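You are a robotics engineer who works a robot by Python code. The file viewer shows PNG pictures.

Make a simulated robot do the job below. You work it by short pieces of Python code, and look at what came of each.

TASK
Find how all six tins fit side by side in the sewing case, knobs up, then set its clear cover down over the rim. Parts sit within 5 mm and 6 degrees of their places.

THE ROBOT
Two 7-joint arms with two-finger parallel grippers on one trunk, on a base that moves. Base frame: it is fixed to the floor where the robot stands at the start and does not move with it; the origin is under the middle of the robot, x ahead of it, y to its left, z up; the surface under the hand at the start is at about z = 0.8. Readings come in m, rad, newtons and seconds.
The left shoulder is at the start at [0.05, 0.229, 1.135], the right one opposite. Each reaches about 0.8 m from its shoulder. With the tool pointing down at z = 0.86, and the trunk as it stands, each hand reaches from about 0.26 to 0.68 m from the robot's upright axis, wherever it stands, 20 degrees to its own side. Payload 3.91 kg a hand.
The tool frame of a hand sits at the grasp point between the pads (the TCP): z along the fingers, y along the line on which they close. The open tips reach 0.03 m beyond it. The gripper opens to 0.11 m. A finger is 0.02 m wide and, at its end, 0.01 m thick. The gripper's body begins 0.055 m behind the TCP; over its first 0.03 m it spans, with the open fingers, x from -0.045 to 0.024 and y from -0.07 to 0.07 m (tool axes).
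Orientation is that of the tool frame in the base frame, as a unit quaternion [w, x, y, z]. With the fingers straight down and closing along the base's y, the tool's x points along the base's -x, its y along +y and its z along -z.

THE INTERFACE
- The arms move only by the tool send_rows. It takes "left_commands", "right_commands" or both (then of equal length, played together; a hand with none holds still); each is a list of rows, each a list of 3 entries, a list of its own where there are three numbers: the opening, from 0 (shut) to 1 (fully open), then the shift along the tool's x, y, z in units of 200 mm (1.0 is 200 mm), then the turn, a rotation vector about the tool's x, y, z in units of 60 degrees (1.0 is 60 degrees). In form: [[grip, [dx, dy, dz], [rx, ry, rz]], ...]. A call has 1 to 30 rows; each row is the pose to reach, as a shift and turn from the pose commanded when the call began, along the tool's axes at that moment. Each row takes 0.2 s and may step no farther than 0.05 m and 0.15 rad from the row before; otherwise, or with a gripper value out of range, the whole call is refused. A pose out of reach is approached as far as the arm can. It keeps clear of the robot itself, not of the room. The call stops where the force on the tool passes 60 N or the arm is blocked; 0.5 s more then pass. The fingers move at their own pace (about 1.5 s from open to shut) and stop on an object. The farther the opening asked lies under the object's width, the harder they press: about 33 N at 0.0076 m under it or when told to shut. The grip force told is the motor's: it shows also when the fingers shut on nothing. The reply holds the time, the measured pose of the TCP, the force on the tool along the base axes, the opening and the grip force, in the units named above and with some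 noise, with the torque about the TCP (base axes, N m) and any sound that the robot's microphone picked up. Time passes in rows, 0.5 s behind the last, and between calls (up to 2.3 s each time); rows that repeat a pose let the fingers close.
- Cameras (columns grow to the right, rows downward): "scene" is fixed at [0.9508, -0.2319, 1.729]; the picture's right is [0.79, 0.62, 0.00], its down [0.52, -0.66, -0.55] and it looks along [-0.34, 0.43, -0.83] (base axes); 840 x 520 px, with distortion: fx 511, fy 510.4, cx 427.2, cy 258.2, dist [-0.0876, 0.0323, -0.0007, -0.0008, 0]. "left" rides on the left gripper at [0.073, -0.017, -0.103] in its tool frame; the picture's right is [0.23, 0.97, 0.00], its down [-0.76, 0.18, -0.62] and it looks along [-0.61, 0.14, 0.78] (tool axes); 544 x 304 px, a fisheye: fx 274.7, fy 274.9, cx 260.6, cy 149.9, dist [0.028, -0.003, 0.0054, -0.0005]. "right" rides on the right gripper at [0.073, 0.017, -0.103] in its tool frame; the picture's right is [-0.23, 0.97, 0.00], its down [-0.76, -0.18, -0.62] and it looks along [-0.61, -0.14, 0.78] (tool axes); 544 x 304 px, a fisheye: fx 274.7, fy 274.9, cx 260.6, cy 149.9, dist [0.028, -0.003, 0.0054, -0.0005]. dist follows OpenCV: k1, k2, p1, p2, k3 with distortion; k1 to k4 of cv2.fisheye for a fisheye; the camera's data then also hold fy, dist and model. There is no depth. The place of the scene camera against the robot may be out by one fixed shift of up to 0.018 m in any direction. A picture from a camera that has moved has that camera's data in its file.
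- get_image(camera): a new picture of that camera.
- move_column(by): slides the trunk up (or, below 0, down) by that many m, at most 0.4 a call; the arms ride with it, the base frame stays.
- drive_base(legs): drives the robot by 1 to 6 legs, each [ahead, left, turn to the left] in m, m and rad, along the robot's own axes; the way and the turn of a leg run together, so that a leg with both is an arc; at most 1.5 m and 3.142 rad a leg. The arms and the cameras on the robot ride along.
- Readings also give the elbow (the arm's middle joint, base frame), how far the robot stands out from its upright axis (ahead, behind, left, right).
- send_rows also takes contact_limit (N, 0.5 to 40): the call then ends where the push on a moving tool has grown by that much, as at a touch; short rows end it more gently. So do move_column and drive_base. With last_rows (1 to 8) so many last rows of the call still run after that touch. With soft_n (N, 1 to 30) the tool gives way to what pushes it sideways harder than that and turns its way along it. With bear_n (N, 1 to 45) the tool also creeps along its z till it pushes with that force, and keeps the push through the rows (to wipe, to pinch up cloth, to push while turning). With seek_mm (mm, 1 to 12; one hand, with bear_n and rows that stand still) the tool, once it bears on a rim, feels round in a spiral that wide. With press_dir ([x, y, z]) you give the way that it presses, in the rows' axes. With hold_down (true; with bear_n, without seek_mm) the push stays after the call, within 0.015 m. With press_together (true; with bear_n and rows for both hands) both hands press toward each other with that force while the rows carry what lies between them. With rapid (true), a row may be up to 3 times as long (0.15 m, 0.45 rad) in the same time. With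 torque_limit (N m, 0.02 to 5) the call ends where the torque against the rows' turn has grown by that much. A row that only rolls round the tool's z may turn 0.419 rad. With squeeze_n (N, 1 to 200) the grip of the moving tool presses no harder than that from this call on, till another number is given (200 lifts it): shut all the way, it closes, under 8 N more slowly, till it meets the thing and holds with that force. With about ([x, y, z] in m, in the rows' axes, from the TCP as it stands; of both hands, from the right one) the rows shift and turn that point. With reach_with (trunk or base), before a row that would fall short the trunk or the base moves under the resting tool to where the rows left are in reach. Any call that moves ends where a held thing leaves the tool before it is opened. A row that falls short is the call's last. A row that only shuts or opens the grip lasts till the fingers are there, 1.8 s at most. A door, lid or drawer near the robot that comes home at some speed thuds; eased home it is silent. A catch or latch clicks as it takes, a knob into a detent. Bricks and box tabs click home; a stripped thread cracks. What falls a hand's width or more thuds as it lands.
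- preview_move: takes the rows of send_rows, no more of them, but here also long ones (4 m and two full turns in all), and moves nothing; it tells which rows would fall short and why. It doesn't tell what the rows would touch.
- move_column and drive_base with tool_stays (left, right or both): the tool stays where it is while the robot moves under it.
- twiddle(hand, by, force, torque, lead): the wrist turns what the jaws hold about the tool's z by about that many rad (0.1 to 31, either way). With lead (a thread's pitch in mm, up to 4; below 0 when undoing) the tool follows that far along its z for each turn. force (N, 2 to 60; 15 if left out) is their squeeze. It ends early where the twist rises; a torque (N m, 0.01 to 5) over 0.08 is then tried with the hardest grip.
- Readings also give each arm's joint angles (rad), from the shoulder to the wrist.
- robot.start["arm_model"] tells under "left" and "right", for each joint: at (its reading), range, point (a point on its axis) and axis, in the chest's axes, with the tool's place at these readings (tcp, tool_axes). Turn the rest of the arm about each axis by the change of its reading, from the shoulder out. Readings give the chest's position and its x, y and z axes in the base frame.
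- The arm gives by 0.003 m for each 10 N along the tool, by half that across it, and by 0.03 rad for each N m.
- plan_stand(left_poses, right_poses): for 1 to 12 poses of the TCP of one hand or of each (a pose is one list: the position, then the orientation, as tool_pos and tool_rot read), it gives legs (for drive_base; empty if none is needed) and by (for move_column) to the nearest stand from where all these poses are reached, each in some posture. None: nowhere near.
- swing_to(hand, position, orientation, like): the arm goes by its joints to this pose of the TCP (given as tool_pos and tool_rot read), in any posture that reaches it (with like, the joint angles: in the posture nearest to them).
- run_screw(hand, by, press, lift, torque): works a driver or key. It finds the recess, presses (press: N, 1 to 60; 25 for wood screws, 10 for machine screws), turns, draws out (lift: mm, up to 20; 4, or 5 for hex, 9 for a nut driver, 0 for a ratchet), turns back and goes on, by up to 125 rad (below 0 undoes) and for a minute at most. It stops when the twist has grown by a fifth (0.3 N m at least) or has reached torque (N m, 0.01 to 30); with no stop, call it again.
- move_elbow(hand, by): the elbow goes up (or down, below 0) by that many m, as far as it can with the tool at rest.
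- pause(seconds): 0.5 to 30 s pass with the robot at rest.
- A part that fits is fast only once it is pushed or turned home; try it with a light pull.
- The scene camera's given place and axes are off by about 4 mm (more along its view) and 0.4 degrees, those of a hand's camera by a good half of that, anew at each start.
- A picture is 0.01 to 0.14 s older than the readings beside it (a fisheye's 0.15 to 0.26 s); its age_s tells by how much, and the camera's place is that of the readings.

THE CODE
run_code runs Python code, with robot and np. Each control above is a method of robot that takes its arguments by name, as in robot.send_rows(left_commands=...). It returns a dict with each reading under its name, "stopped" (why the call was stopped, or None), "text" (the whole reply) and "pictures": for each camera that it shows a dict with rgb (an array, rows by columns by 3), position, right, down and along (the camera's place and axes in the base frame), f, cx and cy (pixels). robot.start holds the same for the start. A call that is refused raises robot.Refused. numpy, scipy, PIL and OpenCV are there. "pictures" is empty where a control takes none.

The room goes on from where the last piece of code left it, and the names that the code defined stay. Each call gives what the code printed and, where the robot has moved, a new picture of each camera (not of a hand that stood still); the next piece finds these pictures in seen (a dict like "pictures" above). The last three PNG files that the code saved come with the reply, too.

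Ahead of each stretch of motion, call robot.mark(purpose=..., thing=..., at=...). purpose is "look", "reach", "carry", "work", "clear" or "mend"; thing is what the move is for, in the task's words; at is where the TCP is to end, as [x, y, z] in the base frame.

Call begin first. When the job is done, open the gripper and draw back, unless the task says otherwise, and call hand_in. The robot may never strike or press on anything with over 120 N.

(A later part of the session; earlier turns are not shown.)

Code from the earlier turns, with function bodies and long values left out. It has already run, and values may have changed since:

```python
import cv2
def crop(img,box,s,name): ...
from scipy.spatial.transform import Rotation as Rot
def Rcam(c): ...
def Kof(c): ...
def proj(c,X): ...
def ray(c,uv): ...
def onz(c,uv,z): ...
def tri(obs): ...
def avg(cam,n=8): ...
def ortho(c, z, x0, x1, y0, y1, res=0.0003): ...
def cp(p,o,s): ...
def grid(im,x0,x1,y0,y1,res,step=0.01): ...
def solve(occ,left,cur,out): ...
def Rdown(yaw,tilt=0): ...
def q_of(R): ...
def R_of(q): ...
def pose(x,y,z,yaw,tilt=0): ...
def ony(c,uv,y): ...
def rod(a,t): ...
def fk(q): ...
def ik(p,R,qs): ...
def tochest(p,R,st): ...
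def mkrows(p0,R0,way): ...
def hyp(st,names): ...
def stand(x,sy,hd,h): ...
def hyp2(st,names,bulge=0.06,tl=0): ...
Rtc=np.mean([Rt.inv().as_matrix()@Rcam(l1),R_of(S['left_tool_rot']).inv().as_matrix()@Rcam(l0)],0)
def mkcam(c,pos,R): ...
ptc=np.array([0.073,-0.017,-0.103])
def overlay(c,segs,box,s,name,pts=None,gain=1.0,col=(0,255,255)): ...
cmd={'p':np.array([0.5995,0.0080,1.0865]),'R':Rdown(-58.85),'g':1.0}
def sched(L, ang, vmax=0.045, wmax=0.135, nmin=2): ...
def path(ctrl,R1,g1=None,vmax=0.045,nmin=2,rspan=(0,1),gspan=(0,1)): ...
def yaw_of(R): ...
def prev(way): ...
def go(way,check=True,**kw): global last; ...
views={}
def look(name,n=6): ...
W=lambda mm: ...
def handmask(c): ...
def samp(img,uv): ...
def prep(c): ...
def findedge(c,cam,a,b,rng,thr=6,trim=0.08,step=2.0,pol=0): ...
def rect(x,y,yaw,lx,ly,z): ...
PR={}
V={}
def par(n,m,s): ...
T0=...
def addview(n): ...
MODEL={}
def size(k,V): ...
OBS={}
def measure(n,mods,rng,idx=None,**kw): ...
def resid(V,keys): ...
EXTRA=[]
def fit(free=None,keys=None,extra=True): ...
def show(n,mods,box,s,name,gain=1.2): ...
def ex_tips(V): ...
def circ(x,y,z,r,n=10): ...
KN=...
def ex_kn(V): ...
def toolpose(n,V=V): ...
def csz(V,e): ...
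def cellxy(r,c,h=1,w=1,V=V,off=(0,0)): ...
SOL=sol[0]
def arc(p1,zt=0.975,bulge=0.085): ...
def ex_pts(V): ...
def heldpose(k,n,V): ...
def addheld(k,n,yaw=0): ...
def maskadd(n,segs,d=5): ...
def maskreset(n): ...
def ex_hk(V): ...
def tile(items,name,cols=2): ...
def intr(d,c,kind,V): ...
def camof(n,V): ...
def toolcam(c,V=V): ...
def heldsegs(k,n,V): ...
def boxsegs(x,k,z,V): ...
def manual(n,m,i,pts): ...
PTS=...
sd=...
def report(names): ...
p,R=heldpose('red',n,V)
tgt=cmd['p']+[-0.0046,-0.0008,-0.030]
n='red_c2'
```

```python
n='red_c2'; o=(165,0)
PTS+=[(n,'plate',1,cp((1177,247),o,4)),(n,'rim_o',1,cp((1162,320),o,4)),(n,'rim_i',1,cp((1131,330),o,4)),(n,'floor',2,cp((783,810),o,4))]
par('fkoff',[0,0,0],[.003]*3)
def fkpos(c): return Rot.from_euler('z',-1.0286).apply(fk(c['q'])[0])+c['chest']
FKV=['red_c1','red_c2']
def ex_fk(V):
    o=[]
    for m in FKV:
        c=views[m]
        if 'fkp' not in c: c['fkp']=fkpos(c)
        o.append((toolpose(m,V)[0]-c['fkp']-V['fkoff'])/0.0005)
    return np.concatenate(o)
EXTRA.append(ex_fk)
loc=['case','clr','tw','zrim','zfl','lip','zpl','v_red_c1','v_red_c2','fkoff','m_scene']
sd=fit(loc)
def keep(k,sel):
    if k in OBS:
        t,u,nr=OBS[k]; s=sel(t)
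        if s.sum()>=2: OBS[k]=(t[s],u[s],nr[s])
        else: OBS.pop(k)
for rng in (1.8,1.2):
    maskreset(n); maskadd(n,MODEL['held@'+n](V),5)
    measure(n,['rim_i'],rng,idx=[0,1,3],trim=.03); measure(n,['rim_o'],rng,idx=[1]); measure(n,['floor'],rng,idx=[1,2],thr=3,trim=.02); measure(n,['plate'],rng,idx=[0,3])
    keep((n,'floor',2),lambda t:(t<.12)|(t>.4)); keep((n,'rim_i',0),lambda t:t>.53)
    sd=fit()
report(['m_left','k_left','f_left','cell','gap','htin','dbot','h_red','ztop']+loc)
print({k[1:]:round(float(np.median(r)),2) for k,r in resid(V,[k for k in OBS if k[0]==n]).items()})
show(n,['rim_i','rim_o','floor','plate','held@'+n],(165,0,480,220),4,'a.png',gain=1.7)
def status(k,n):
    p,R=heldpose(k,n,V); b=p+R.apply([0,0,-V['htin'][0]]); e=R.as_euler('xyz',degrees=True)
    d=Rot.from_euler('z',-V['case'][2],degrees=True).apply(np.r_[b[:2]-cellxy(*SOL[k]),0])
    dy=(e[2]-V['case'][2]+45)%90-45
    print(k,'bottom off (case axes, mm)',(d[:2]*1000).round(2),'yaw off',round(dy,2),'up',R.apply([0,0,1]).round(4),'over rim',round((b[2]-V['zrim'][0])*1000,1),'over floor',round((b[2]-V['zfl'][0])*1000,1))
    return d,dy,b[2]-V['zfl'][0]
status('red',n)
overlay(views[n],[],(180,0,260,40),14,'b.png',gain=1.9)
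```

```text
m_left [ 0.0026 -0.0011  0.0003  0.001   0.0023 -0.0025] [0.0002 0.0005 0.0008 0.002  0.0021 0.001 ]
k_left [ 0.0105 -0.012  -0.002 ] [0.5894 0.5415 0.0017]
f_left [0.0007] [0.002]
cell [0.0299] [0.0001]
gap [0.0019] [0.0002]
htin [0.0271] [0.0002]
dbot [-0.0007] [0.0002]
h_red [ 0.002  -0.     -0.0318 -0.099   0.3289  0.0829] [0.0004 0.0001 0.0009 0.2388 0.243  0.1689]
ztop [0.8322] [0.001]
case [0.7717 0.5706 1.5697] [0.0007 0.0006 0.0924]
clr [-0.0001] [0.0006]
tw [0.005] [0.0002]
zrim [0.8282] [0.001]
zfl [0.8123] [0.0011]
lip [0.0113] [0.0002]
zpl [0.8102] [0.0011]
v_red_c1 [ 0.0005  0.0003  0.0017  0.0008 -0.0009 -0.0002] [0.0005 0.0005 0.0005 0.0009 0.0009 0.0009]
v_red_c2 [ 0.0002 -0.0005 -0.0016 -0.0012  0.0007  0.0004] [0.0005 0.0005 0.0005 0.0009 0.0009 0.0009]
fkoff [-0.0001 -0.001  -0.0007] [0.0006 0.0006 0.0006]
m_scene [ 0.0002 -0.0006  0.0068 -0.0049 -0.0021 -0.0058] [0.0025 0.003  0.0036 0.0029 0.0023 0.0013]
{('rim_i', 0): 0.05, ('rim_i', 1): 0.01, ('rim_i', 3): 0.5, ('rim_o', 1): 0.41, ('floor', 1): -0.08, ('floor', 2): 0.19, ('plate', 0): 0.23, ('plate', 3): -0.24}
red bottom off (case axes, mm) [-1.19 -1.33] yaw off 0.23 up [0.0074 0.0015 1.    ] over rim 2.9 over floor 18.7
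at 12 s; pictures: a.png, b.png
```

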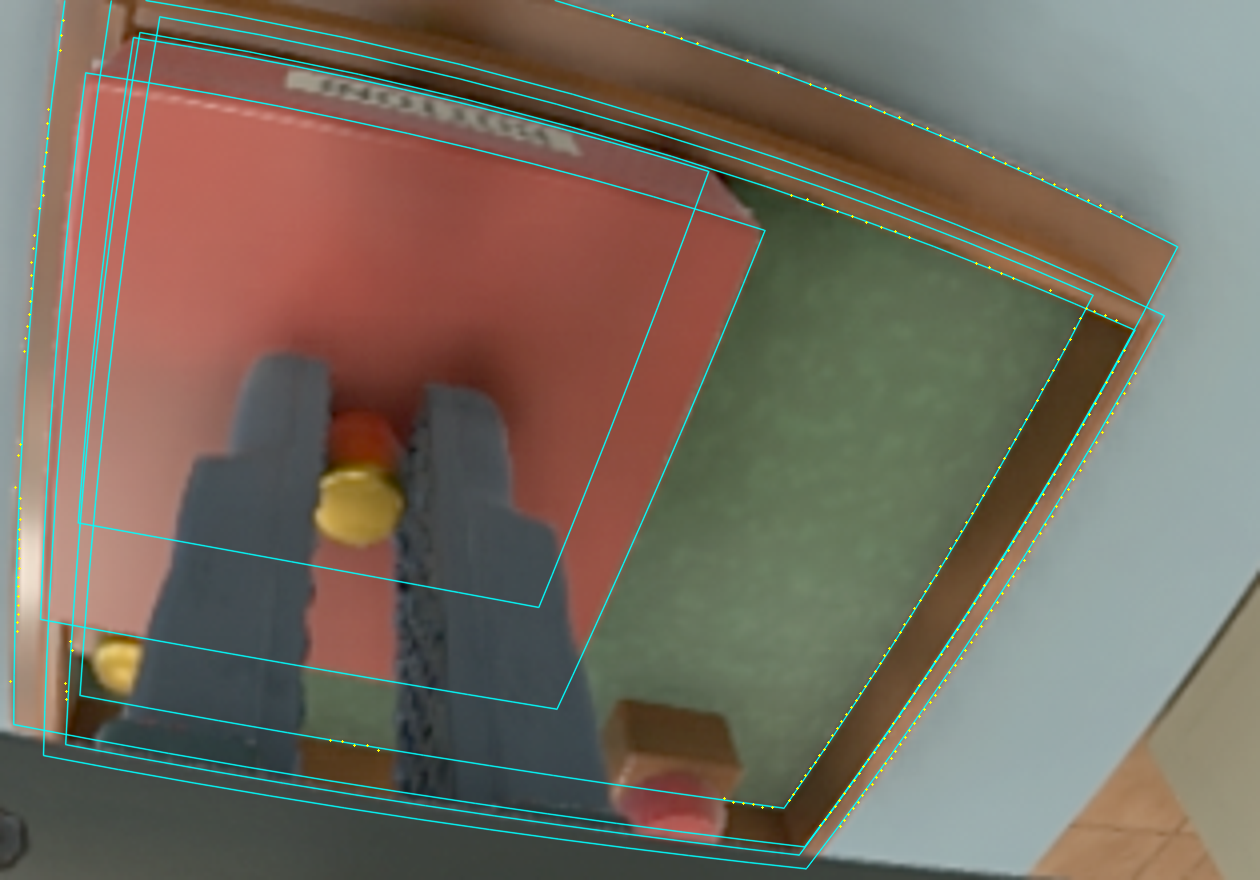

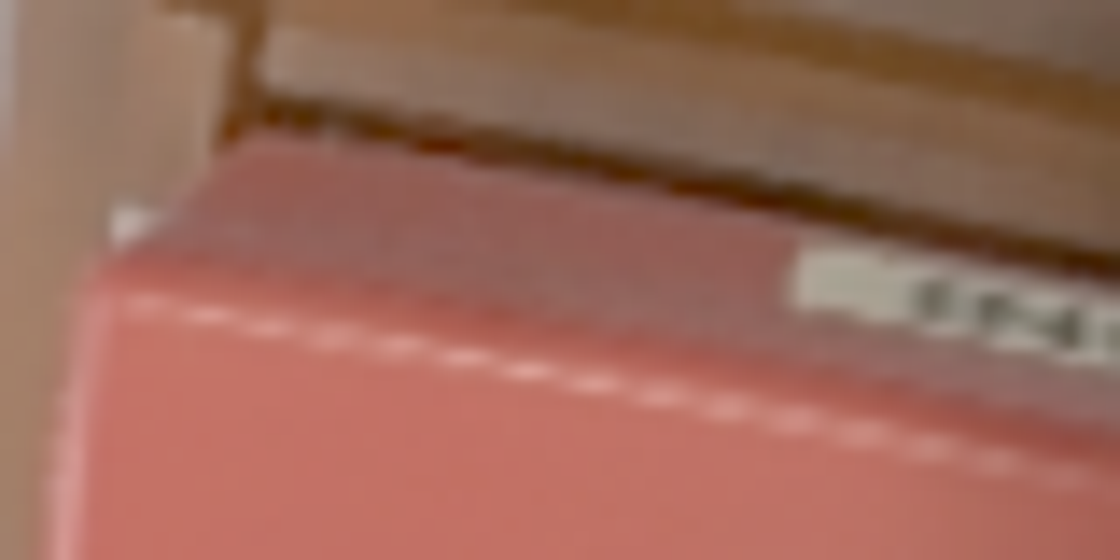

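```python
def lower(dx,dy,dyaw,depth,rim,lim=5):
    p0=cmd['p'].copy(); R=Rot.from_euler('z',dyaw,degrees=True)*cmd['R']
    zs=[max(0.0003,rim-0.003)*0.6,max(0.0012,rim-0.0015)]
    while zs[-1]<depth-1e-6: zs.append(min(depth,zs[-1]+(0.0025 if zs[-1]<rim+0.003 else 0.0045)))
    return go([(cmd['g'],p0+[dx,dy,-z],R) for z in zs],contact_limit=lim)
r=lower(0.0011,0.0013,-0.2,0.0197,0.003)
c=look('red_c3')
```

```text
7 rows t 13.9 stopped None pos [0.742, 0.5272, 0.8715] err mm [0.2 0.7 1.2] rot err deg [ 0.11  0.   -0.12]
   F [1.5, -0.3, -0.3] T [-0.01, 0.02, 0.02] w 0.0115 gf 33.0 q [-0.962, 0.752, 1.36, 1.552, 1.126, -1.773, 0.22] chest [0.1218, 0.2272, 1.136]
   > left joints allow a turn about the tool's z of: [3.142, -2.967]
at 14 s; pictures: scene, left
```

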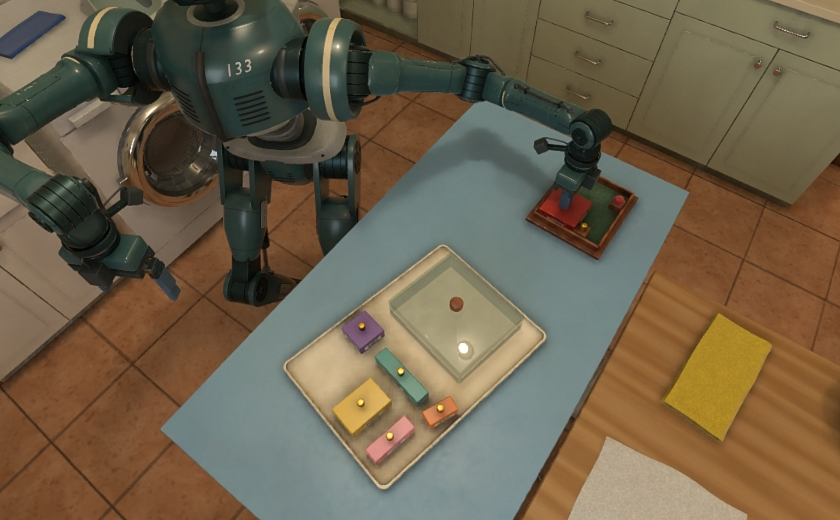

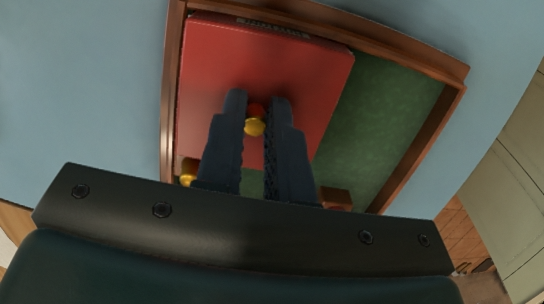

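```python
n='red_c3'; addview(n); addheld('red',n); FKV.append(n)
for rng in (3,1.8,1.2):
    maskreset(n); maskadd(n,MODEL['held@'+n](V),5)
    measure(n,['rim_i'],min(rng,2),idx=[0,1,3],trim=.03); measure(n,['rim_o'],rng,idx=[1]); measure(n,['floor'],rng,idx=[1],thr=3,trim=.02); measure(n,['plate'],rng,idx=[0,3])
    keep((n,'rim_i',0),lambda t:t>.53)
    sd=fit(['v_'+n],[k for k in OBS if k[0]==n]) if rng>1.5 else fit()
report(['m_left','k_left','f_left','cell','gap','htin','dbot','h_red','ztop']+loc+['v_'+n])
print({k[1:]:round(float(np.median(r)),2) for k,r in resid(V,[k for k in OBS if k[0]==n]).items()})
show(n,['rim_i','rim_o','floor','plate','held@'+n],(155,0,480,220),4,'a.png',gain=1.7)
overlay(views[n],[],(155,0,385,200),6,'b.png',gain=1.7)
for m in FKV: status('red',m); print(((toolpose(m)[0]-views[m]['cmd'][0])*1000).round(1),((views[m]['fkp']-views[m]['cmd'][0])*1000).round(1))
```

```text
m_left [ 0.0026 -0.001   0.0002  0.0011  0.0021 -0.0027] [0.0002 0.0005 0.0008 0.002  0.0021 0.001 ]
k_left [ 0.0132  0.0384 -0.0018] [0.5881 0.5368 0.0017]
f_left [0.0008] [0.002]
cell [0.0299] [0.0001]
gap [0.0019] [0.0002]
htin [0.0271] [0.0002]
dbot [-0.0007] [0.0002]
h_red [ 0.0019 -0.     -0.0317 -0.1137  0.3336  0.0835] [0.0004 0.0001 0.0009 0.2388 0.2428 0.1683]
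ztop [0.8323] [0.001]
case [0.7715 0.5704 1.5585] [0.0006 0.0005 0.0862]
clr [-0.0002] [0.0006]
tw [0.0051] [0.0001]
zrim [0.8281] [0.001]
zfl [0.8122] [0.001]
lip [0.0112] [0.0002]
zpl [0.8099] [0.001]
v_red_c1 [ 0.0004  0.0002  0.0015  0.0007 -0.0008 -0.0003] [0.0004 0.0004 0.0004 0.0009 0.0009 0.0009]
v_red_c2 [ 0.0001 -0.0006 -0.0019 -0.0013  0.0009  0.0003] [0.0004 0.0004 0.0004 0.0009 0.0009 0.0009]
fkoff [-0.0003 -0.0011 -0.0009] [0.0005 0.0005 0.0005]
m_scene [ 0.0002 -0.0008  0.0071 -0.0051 -0.0022 -0.0058] [0.0025 0.003  0.0036 0.0029 0.0023 0.0013]
v_red_c3 [ 0.0003  0.0003  0.0006  0.0002 -0.0003  0.0002] [0.0004 0.0004 0.0004 0.0009 0.0009 0.0009]
{('rim_i', 0): -0.01, ('rim_i', 1): -0.11, ('rim_i', 3): 0.04, ('rim_o', 1): 0.33, ('floor', 1): -0.12, ('plate', 0): 0.02, ('plate', 3): -0.79}
red bottom off (case axes, mm) [4.86 0.72] yaw off 0.18 up [ 6.1e-03 -2.0e-04  1.0e+00] over rim 34.9 over floor 50.8
[ 0.6 -0.5  1.8] [0.6 0.5 1.5]
red bottom off (case axes, mm) [-1.1  -1.27] yaw off 0.24 up [0.0076 0.0018 1.    ] over rim 2.8 over floor 18.7
[-0.6 -1.7 -0.3] [-0.1 -0.5  1.8]
red bottom off (case axes, mm) [0.83 2.02] yaw off 0.15 up [0.0062 0.0017 1.    ] over rim -14.8 over floor 1.1
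[0.1 0.3 1.8] [0.4 1.6 2.7]
at 14 s; pictures: a.png, b.png
```

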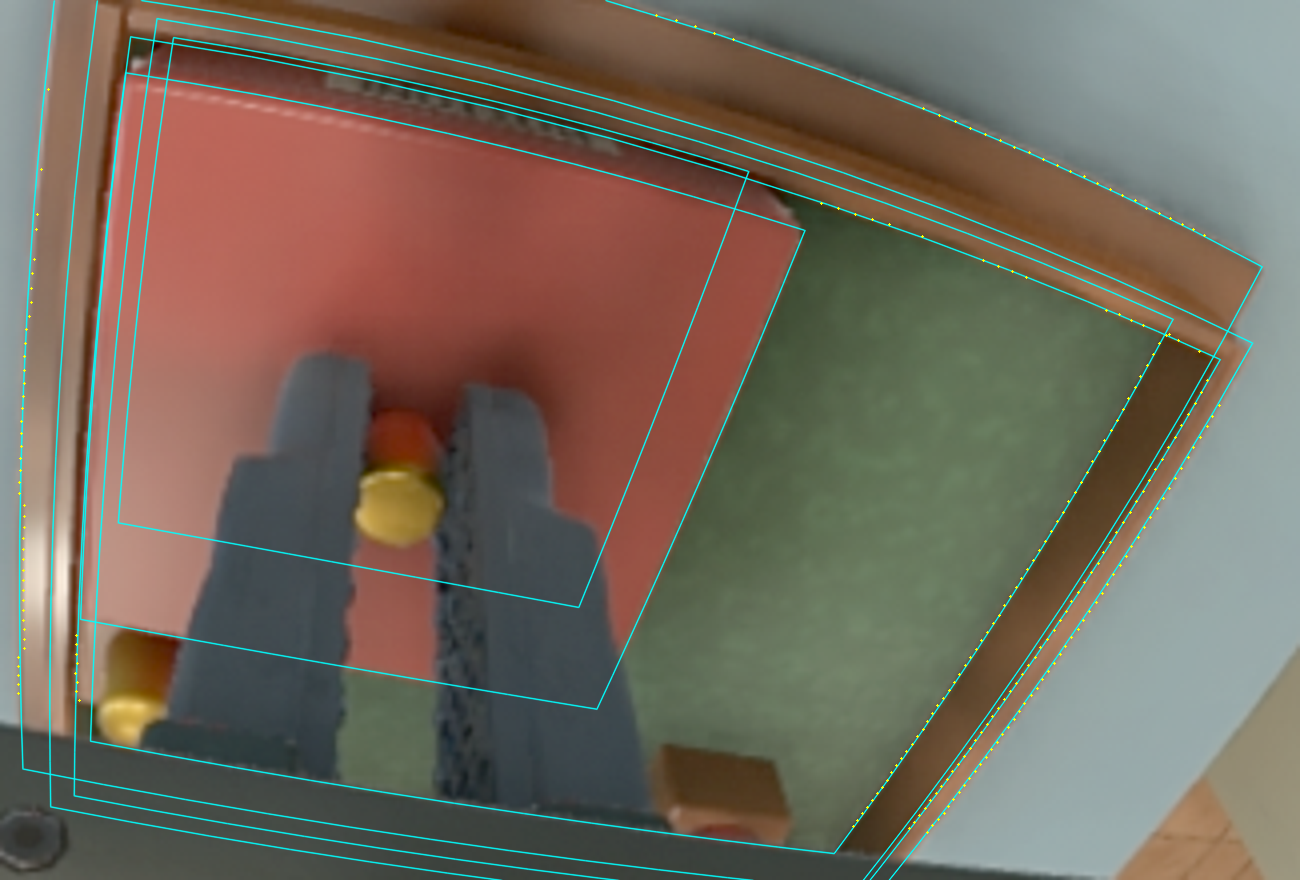

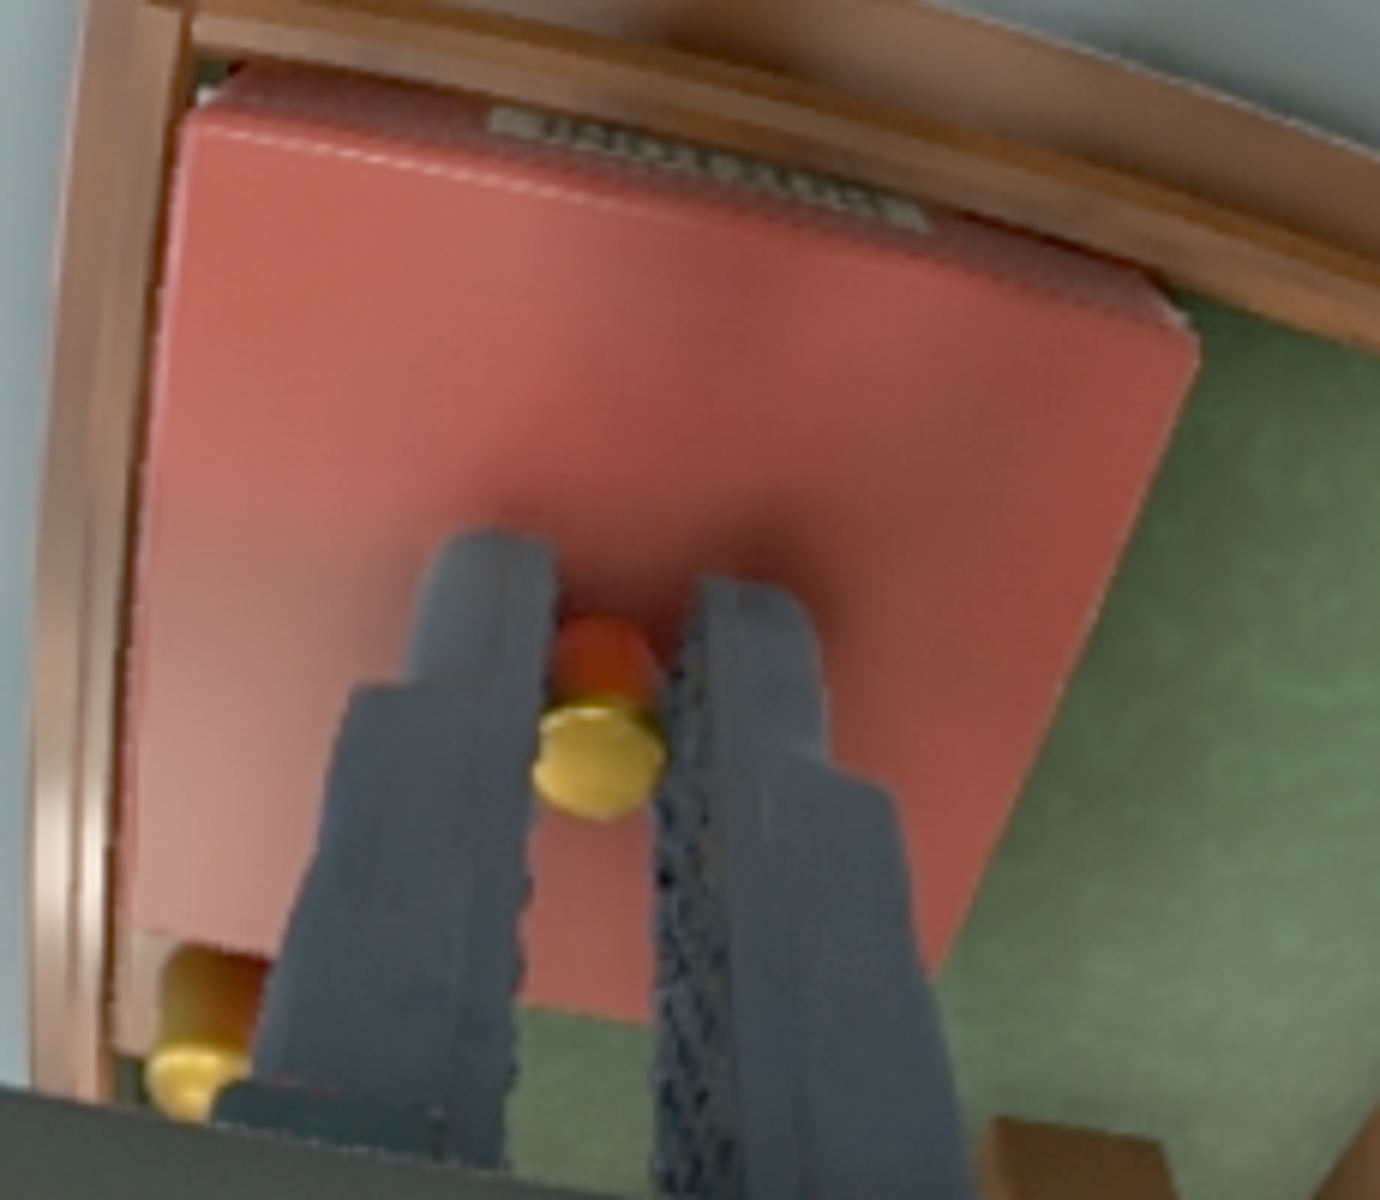

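```python
c2=avg('left',6); print('picture change',np.abs(c2['rgb'].astype(float)-views['red_c3']['rgb']).mean(), cv2.phaseCorrelate(c2['rgb'][40:200,370:480,0].astype(np.float32),views['red_c3']['rgb'][40:200,370:480,0].astype(np.float32)))
p0=cmd['p'].copy()
r=go([(0,p0+[-0.0012,-0.0026,-0.0003],cmd['R']),(0,p0+[-0.0012,-0.0026,-0.0018],cmd['R'])],contact_limit=6)
n='red_c4'; c=look(n); addview(n); addheld('red',n)
for rng in (3,1.8,1.2):
    maskreset(n); maskadd(n,MODEL['held@'+n](V),5)
    measure(n,['rim_i'],min(rng,2),idx=[0,1,3],trim=.03); measure(n,['rim_o'],rng,idx=[1]); measure(n,['floor'],rng,idx=[1],thr=3,trim=.02); measure(n,['plate'],rng,idx=[0,3])
    keep((n,'rim_i',0),lambda t:t>.53)
    sd=fit(['v_'+n],[k for k in OBS if k[0]==n],extra=False)
status('red',n); print(((toolpose(n)[0]-cmd['p'])*1000).round(1),((fkpos(c)-cmd['p'])*1000).round(1))
show(n,['rim_i','rim_o','floor','plate','held@'+n],(155,0,480,220),4,'a.png',gain=1.7)
```

```text
picture change 1.2840819304695563 ((0.022097840103128874, -0.005821172858986756), 0.9929978199799856)
2 rows t 15.2 stopped stopped in row 2 (left hand): the force on the tool changed by as much as was asked; the commanded pose now lies on the row's line, as far along as the tool got pos [0.7396, 0.5253, 0.8721] err mm [-1.   1.4  3.6] rot err deg [ 0.12 -0.23 -0.01]
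   F [0.4, 0.1, 0.6] T [0.06, -0.07, -0.04] w 0.0115 gf 33.0 q [-0.96, 0.747, 1.356, 1.566, 1.124, -1.777, 0.229] chest [0.1218, 0.2272, 1.1359]
   > left joints allow a turn about the tool's z of: [3.142, -2.967]
   > stopped in row 2 (left hand): the force on the tool changed by as much as was asked; the commanded pose now lies on the row's line, as far along as the tool got
red bottom off (case axes, mm) [-0.46 -0.34] yaw off 0.12 up [0.0032 0.0011 1.    ] over rim -17.0 over floor -1.1
[-0.1  0.5  1.3] [-0.5  1.7  3.8]
at 15 s; pictures: scene, a.png
```

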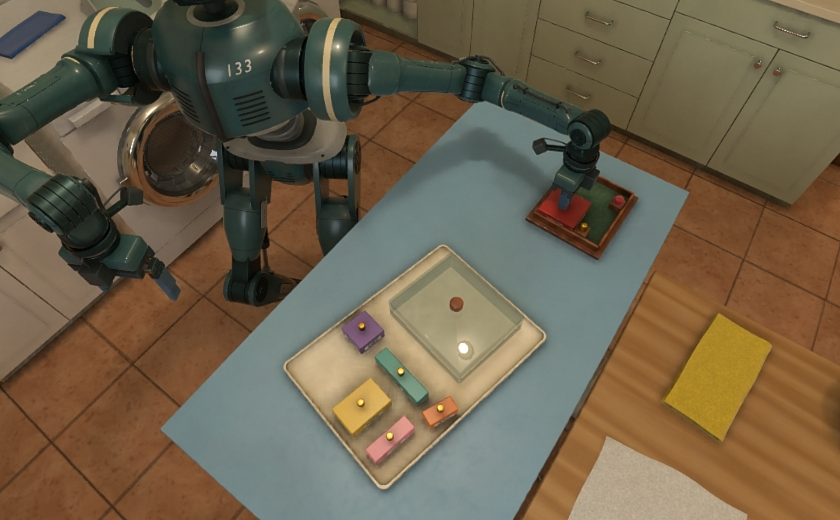

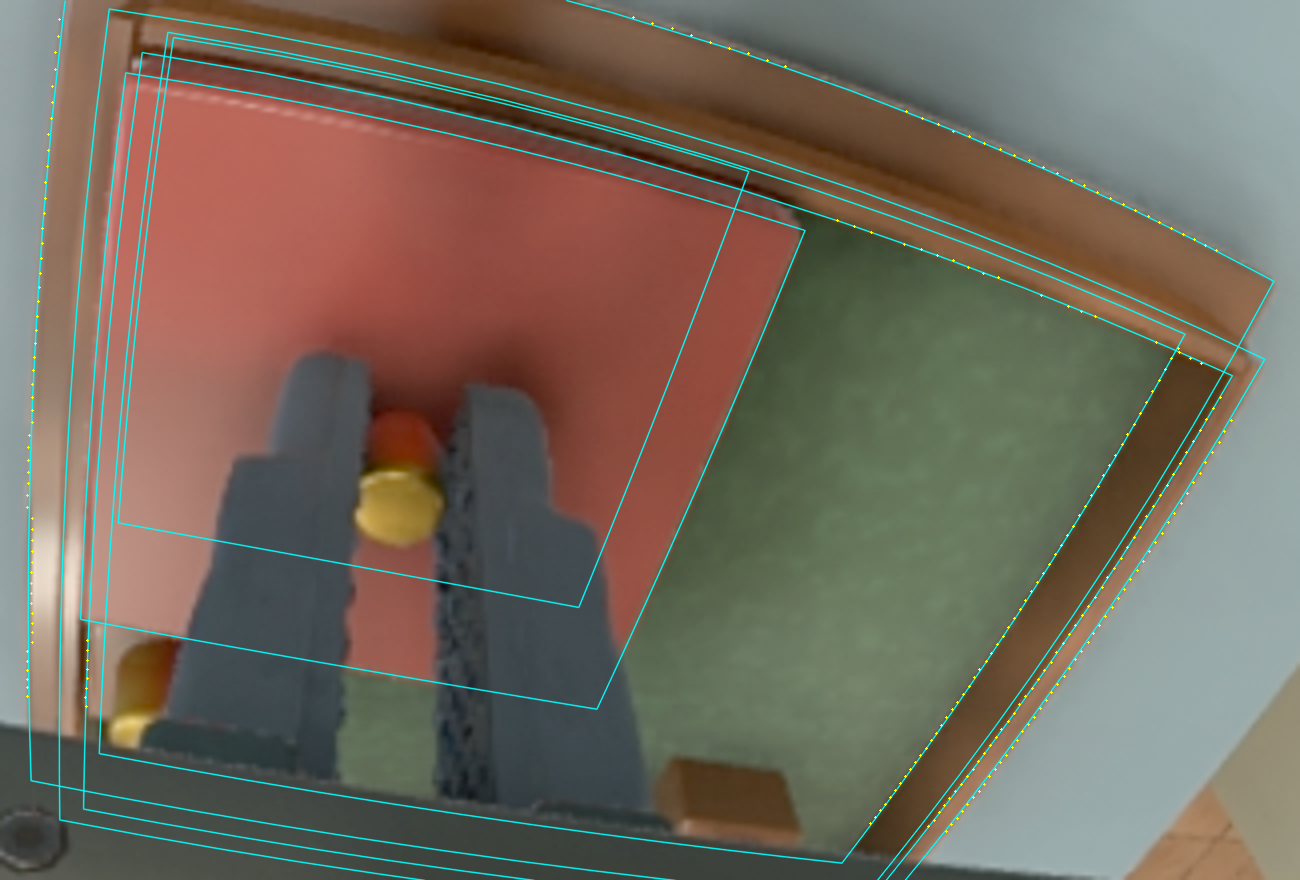

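```python
cmd['p'][2]=0.8698
def release(k,thing,w=22,up=0.035):
    p0=cmd['p'].copy(); robot.mark(purpose='clear',thing=thing,at=(p0+[0,0,up]).tolist())
    way=[(W(w),p0,cmd['R'])]; cmd['g']=W(w); way+=path([p0+[0,0,up]],cmd['R'],nmin=3)
    go(way); look(k+'_r')
release('red','red tin')
def reach(k,thing,yaw,zt=0.955,w=30,bulge=0.085):
    t=np.r_[V[k][:2],0.895]; robot.mark(purpose='reach',thing=thing,at=[*map(float,t[:2]),0.8655])
    go(path(arc(t,zt,bulge),Rdown(yaw),W(w),rspan=(.05,.95))); look(k+'_h'); addview(k+'_h')
reach('yel','yellow tin',-9.2)
n='yel_h'
show(n,['yel','teal','pur','pink'],(160,0,460,210),4,'a.png')
```

```text
4 rows t 16.6 stopped None pos [0.7398, 0.5236, 0.9078] err mm [-0.8 -0.3  3. ] rot err deg [ 0.   -0.23 -0.01]
   F [0.2, 0.9, 0.0] T [0.01, 0.01, 0.03] w 0.0216 gf 0.2 q [-0.984, 0.775, 1.449, 1.592, 1.15, -1.864, 0.244] chest [0.1219, 0.2272, 1.1359]
   > left joints allow a turn about the tool's z of: [3.142, -2.793]
18 rows t 20.6 stopped None pos [0.6886, -0.0859, 0.8963] err mm [0.6 0.3 1.3] rot err deg [-0.11  0.12 -0.09]
   F [0.9, 0.0, 0.0] T [0.02, -0.01, -0.01] w 0.0303 gf 0.0 q [-1.164, 2.56, 0.593, 1.236, 2.22, -1.051, 1.171] chest [0.1215, 0.2274, 1.1359]
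   > left joints allow a turn about the tool's z of: [4.189, -1.745]
at 21 s; pictures: scene, left, a.png
```

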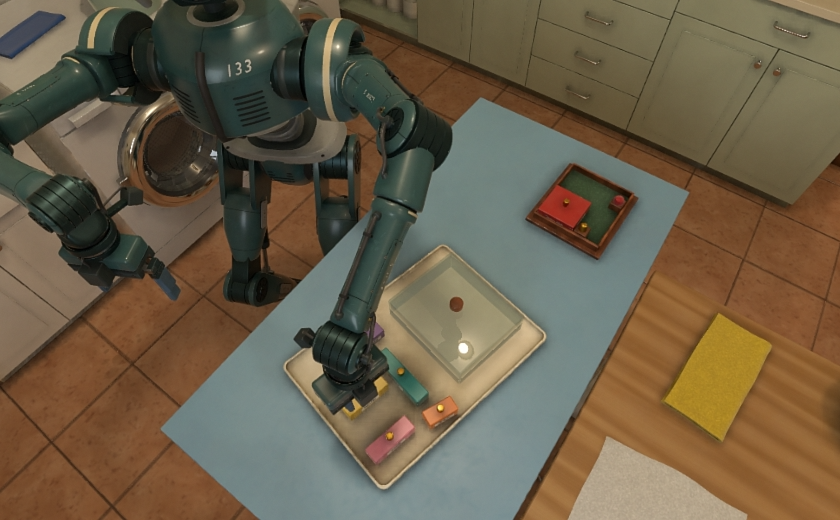

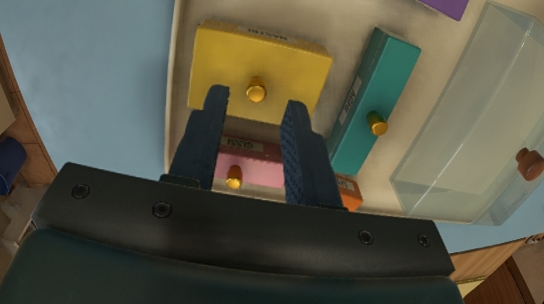

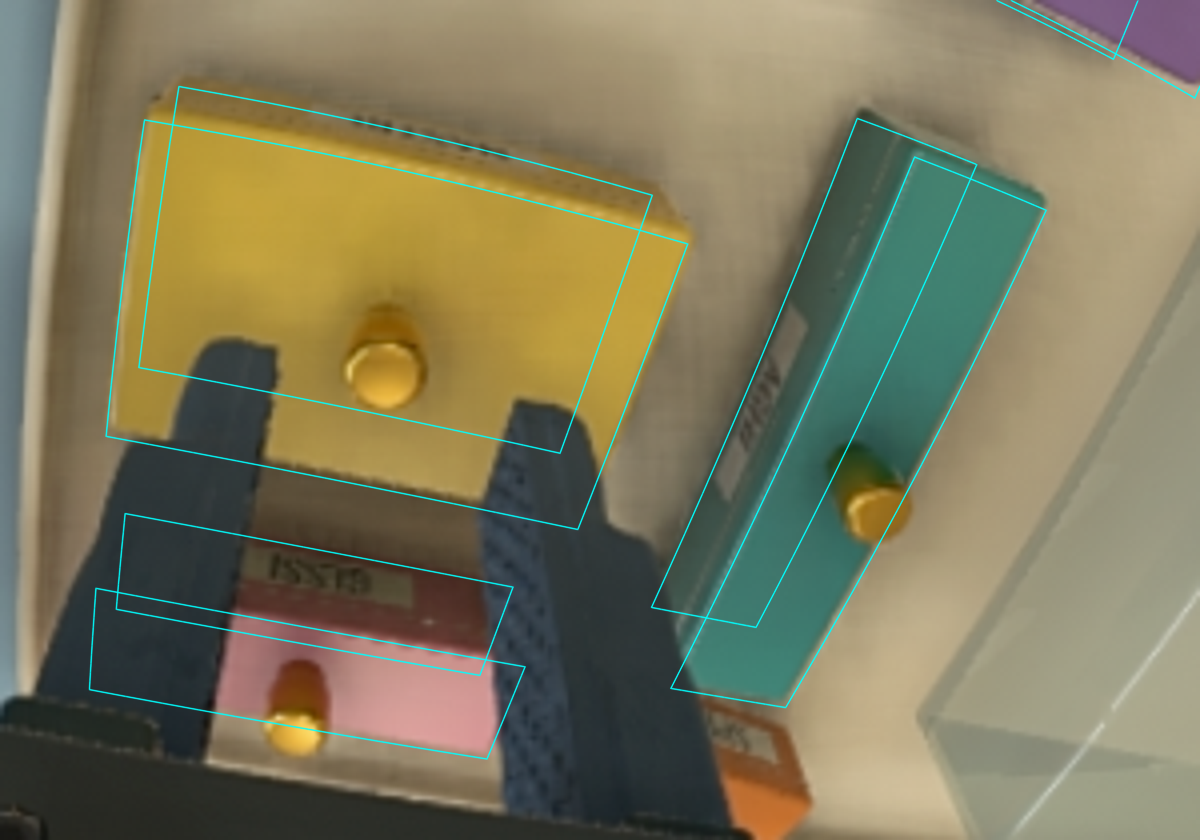

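```python
n='yel_h'; PR['v_'+n]=(np.zeros(6),np.array([.001]*3+[.0015]*3))
def addview(n): par('v_'+n,[0]*6,[.001]*3+[.0015]*3)
KN+=[(n,'yel',cp((386,374),(160,0),4)),(n,'teal',cp((879,513),(160,0),4)),(n,'pink',cp((295,735),(160,0),4))]
sd=fit(['v_'+n],[])
for rng in (1.8,1.2):
    measure(n,['yel'],rng,idx=[1,2,3,4]); measure(n,['teal'],rng,idx=[1,2,7]); measure(n,['pink'],rng,idx=[0,2,4]); measure(n,['pur'],rng,idx=[2])
    sd=fit(['v_'+n,'yel','teal','pink'])
report(['yel','teal','pink','v_'+n])
def pickoff(k,n):
    p,R=toolpose(n); d=np.r_[V[k][:2],V['ztop'][0]+0.0322]-p; print('move by',(d*1000).round(1),'tool yaw',round(yaw_of(R),2),'vis-cmd',((p-cmd['p'])*1000).round(1),'fk-cmd',((fkpos(views[n])-cmd['p'])*1000).round(1)); return d
d=pickoff('yel',n)
def coarse(seq,bulge=0.06,zt=0.965):
    way=[];pv=None
    for x,y,zz,yw in seq:
        pts=[]
        if pv is not None:
            for s in (.25,.5,.75): pts.append((pv[0]+(x-pv[0])*s+bulge*4*s*(1-s),pv[1]+(y-pv[1])*s,zt,pv[2]+(yw-pv[2])*s))
            pts.append((x,y,.93,yw))
        pts+=[(x,y,zz,yw),(x,y,.93,yw)]; pv=(x,y,yw)
        way+=[(0,np.array(a[:3]),Rdown(a[3])) for a in pts]
    return prev(way[:30])
t=cmd['p']+d
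print(coarse([(*t,-9.2),(*cellxy(*SOL['yel']),.87,1.6),(*V['pink'][:2],.864,-54),(*cellxy(*SOL['pink']),.87,46)]))
addview('red_r'); overlay(views['red_r'],[],(165,0,450,200),5,'a.png',gain=1.7)
```

```text
yel [ 0.6879 -0.0858 -9.2954] [0.0001 0.0001 0.1755]
teal [ 0.7061  0.0018 -8.8493] [0.0001 0.0001 0.1597]
pink [ 0.7652 -0.0982 -8.9218] [0.0001 0.0001 0.2832]
v_yel_h [ 0.0014 -0.0006  0.      0.0021  0.0001  0.0003] [0.0003 0.0003 0.0002 0.0013 0.0013 0.001 ]
move by [  0.   -0.3 -32.8] tool yaw -9.1 vis-cmd [-0.1  0.7  2.2] fk-cmd [0.1 2.2 2.3]
left hand would fall short: row 1 (row 1: joint 1, 2 at its end (1 is at the shoulder); short by 0.033 m and 0.0 rad; another posture of the arm reaches the last pose; with reach_with the robot looks for a place from which the rows are in reach)
at 21 s; pictures: scene, a.png
```

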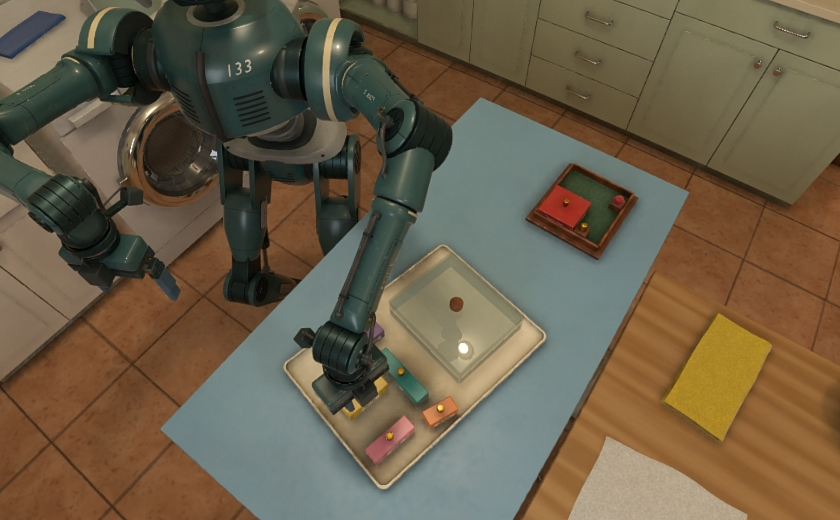

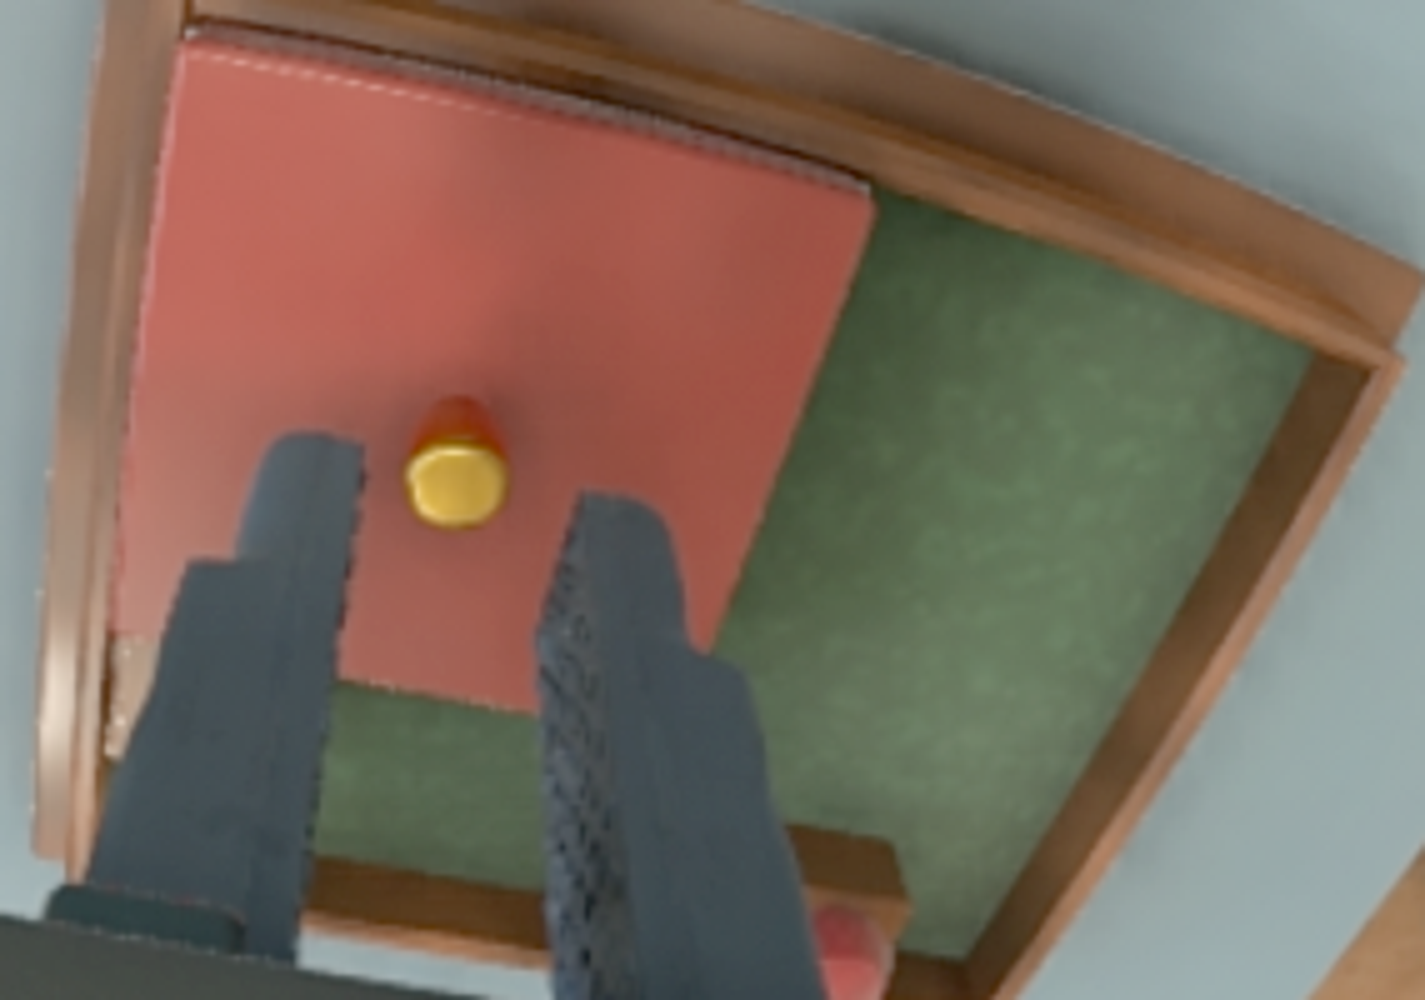

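```python
def coarse(seq,bulge=0.06,zt=0.965,dz=0):
    way=[];pv=None
    for x,y,zz,yw in seq:
        pts=[]
        if pv is not None:
            for s in (.25,.5,.75): pts.append((pv[0]+(x-pv[0])*s+bulge*4*s*(1-s),pv[1]+(y-pv[1])*s,zt,pv[2]+(yw-pv[2])*s))
            pts.append((x,y,.93,yw))
        pts+=[(x,y,zz,yw),(x,y,.93,yw)]; pv=(x,y,yw)
        way+=[(0,np.array(a[:3])+[0,0,dz],Rdown(a[3])) for a in pts]
    return prev(way[:30])
for dz in (0.0328,):
    print(coarse([(*t,-9.2),(*cellxy(*SOL['yel']),.87,1.6),(*V['pink'][:2],.863,-54),(*cellxy(*SOL['pink']),.87,46)],dz=dz))
    print(coarse([(*t,-9.2),(*V['teal'][:2],.863,-54),(*cellxy(*SOL['teal']),.87,46),(*V['org'][:2],.863,-20),(*cellxy(*SOL['org']),.87,1.6)],dz=dz))
```

```text
left hand would fall short: row 12, 13, 14 (row 12: joint 1, 2 at its end (1 is at the shoulder); short by 0.021 m and 0.035 rad; another posture of the arm reaches the last pose; with reach_with the robot looks for a place from which the rows are in reach)
every row is in reach
at 21 s; pictures: scene
```

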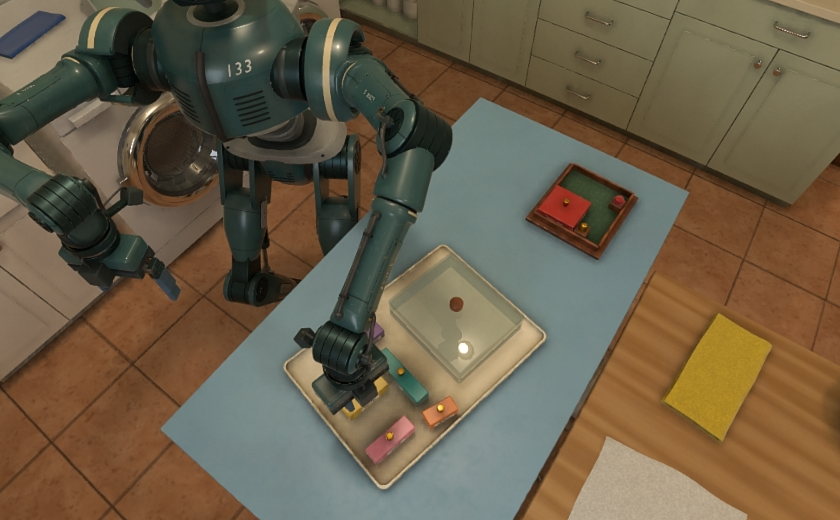

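```python
r=robot.move_column(by=-0.032,contact_limit=8); print(r['text']); last=r
cmd['p'][2]-=0.032
if r['stopped'] is None and abs(r['left_tool_pos'][2]-0.8643)<0.003:
    r=go([(0.0,cmd['p'].copy(),cmd['R'])],check=False); c=look('yel_g')
```

```text
time: 23.4
left_tool_pos: [0.6875, -0.0841, 0.8651]
left_tool_rot: [-0.001, 0.081, 0.997, -0.001]
left_ft_force: [0.2, 0.1, 0.2]
left_torque: [0.03, -0.01, 0.0]
left_grip_width: 0.0303
left_grasp_force: 0.1
left_joint angles: [-1.159, 2.56, 0.588, 1.241, 2.224, -1.049, 1.169]
left_elbow: [0.6083, 0.1701, 1.1954]
right_tool_pos: [0.3375, -0.2023, 1.0139]
right_tool_rot: [0.0, 0.492, 0.871, 0.0]
right_ft_force: [0.3, -0.3, -0.9]
right_torque: [0.02, 0.0, 0.01]
right_grip_width: 0.1099
right_grasp_force: 0.0
right_joint angles: [1.731, 0.298, -1.473, 1.459, -1.433, 1.73, -1.962]
right_elbow: [0.0404, -0.2254, 1.1549]
trunk travel left (down, up): [-0.323, 0.18]
robot x, y, heading: [0.1208, 0.2286, -1.03]
stands out: [0.617, 0.295, 0.461, 0.363]
chest position: [0.121, 0.228, 1.1014]
chest axes: [[0.5157, -0.8568, -0.0001], [0.8568, 0.5157, 0.0], [0.0001, -0.0001, 1.0]]
1 rows t 24.1 stopped None pos [0.6875, -0.0841, 0.8652] err mm [-0.5  2.1  2.2] rot err deg [-0.11  0.12 -0.09]
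   F [0.2, -0.3, 0.3] T [-0.02, 0.03, 0.04] w 0.0002 gf 26.0 q [-1.159, 2.56, 0.59, 1.239, 2.224, -1.051, 1.169] chest [0.121, 0.228, 1.1014]
   > left joints allow a turn about the tool's z of: [4.189, -1.745]
at 24 s; pictures: scene, right, left
```

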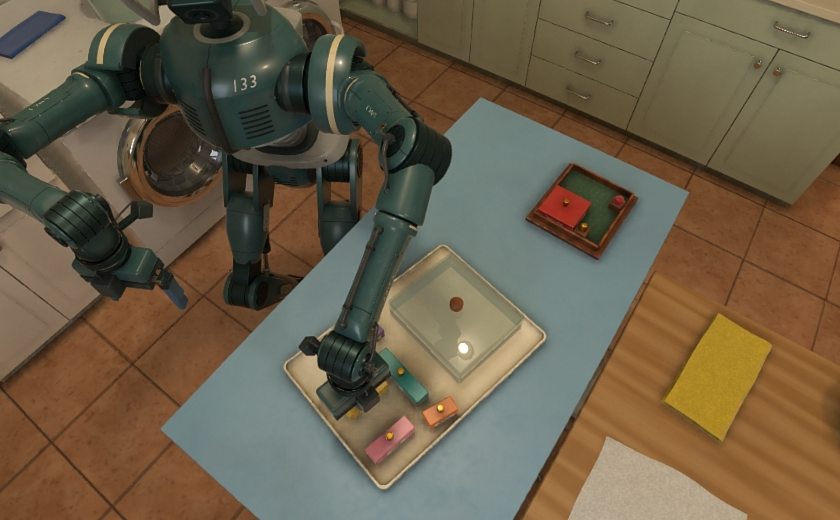

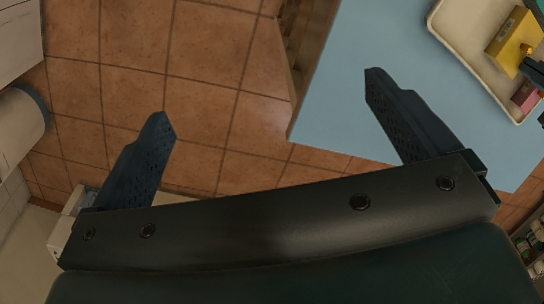

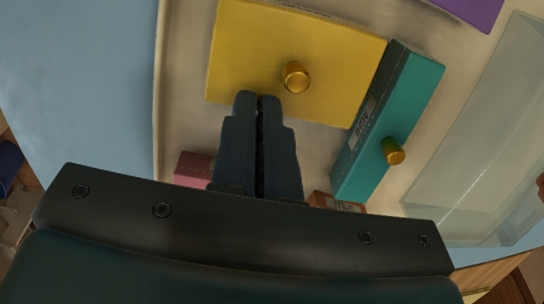

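```python
n='yel_g'; addview(n); views['r2']=avg('right',6); views['r2']['hand']='right'
show(n,['yel','teal','pur','pink'],(160,0,520,220),4,'a.png')
overlay(views['r2'],[],(440,0,544,130),8,'b.png',gain=1.4)
cc=camof(n,V); print(onz(cc,[(297,81)],V['ztop'][0]+V['knob'][1]), onz(cc,[(205,99),(350,129),(388,41)],V['ztop'][0]))
```

```text
[[ 0.66310151 -0.06649072  0.8487404 ]] [[ 0.68446374 -0.11327279  0.83225525]
 [ 0.69821805 -0.02650461  0.83225525]
 [ 0.64120714 -0.01836306  0.83225525]]
at 24 s; pictures: a.png, b.png
```

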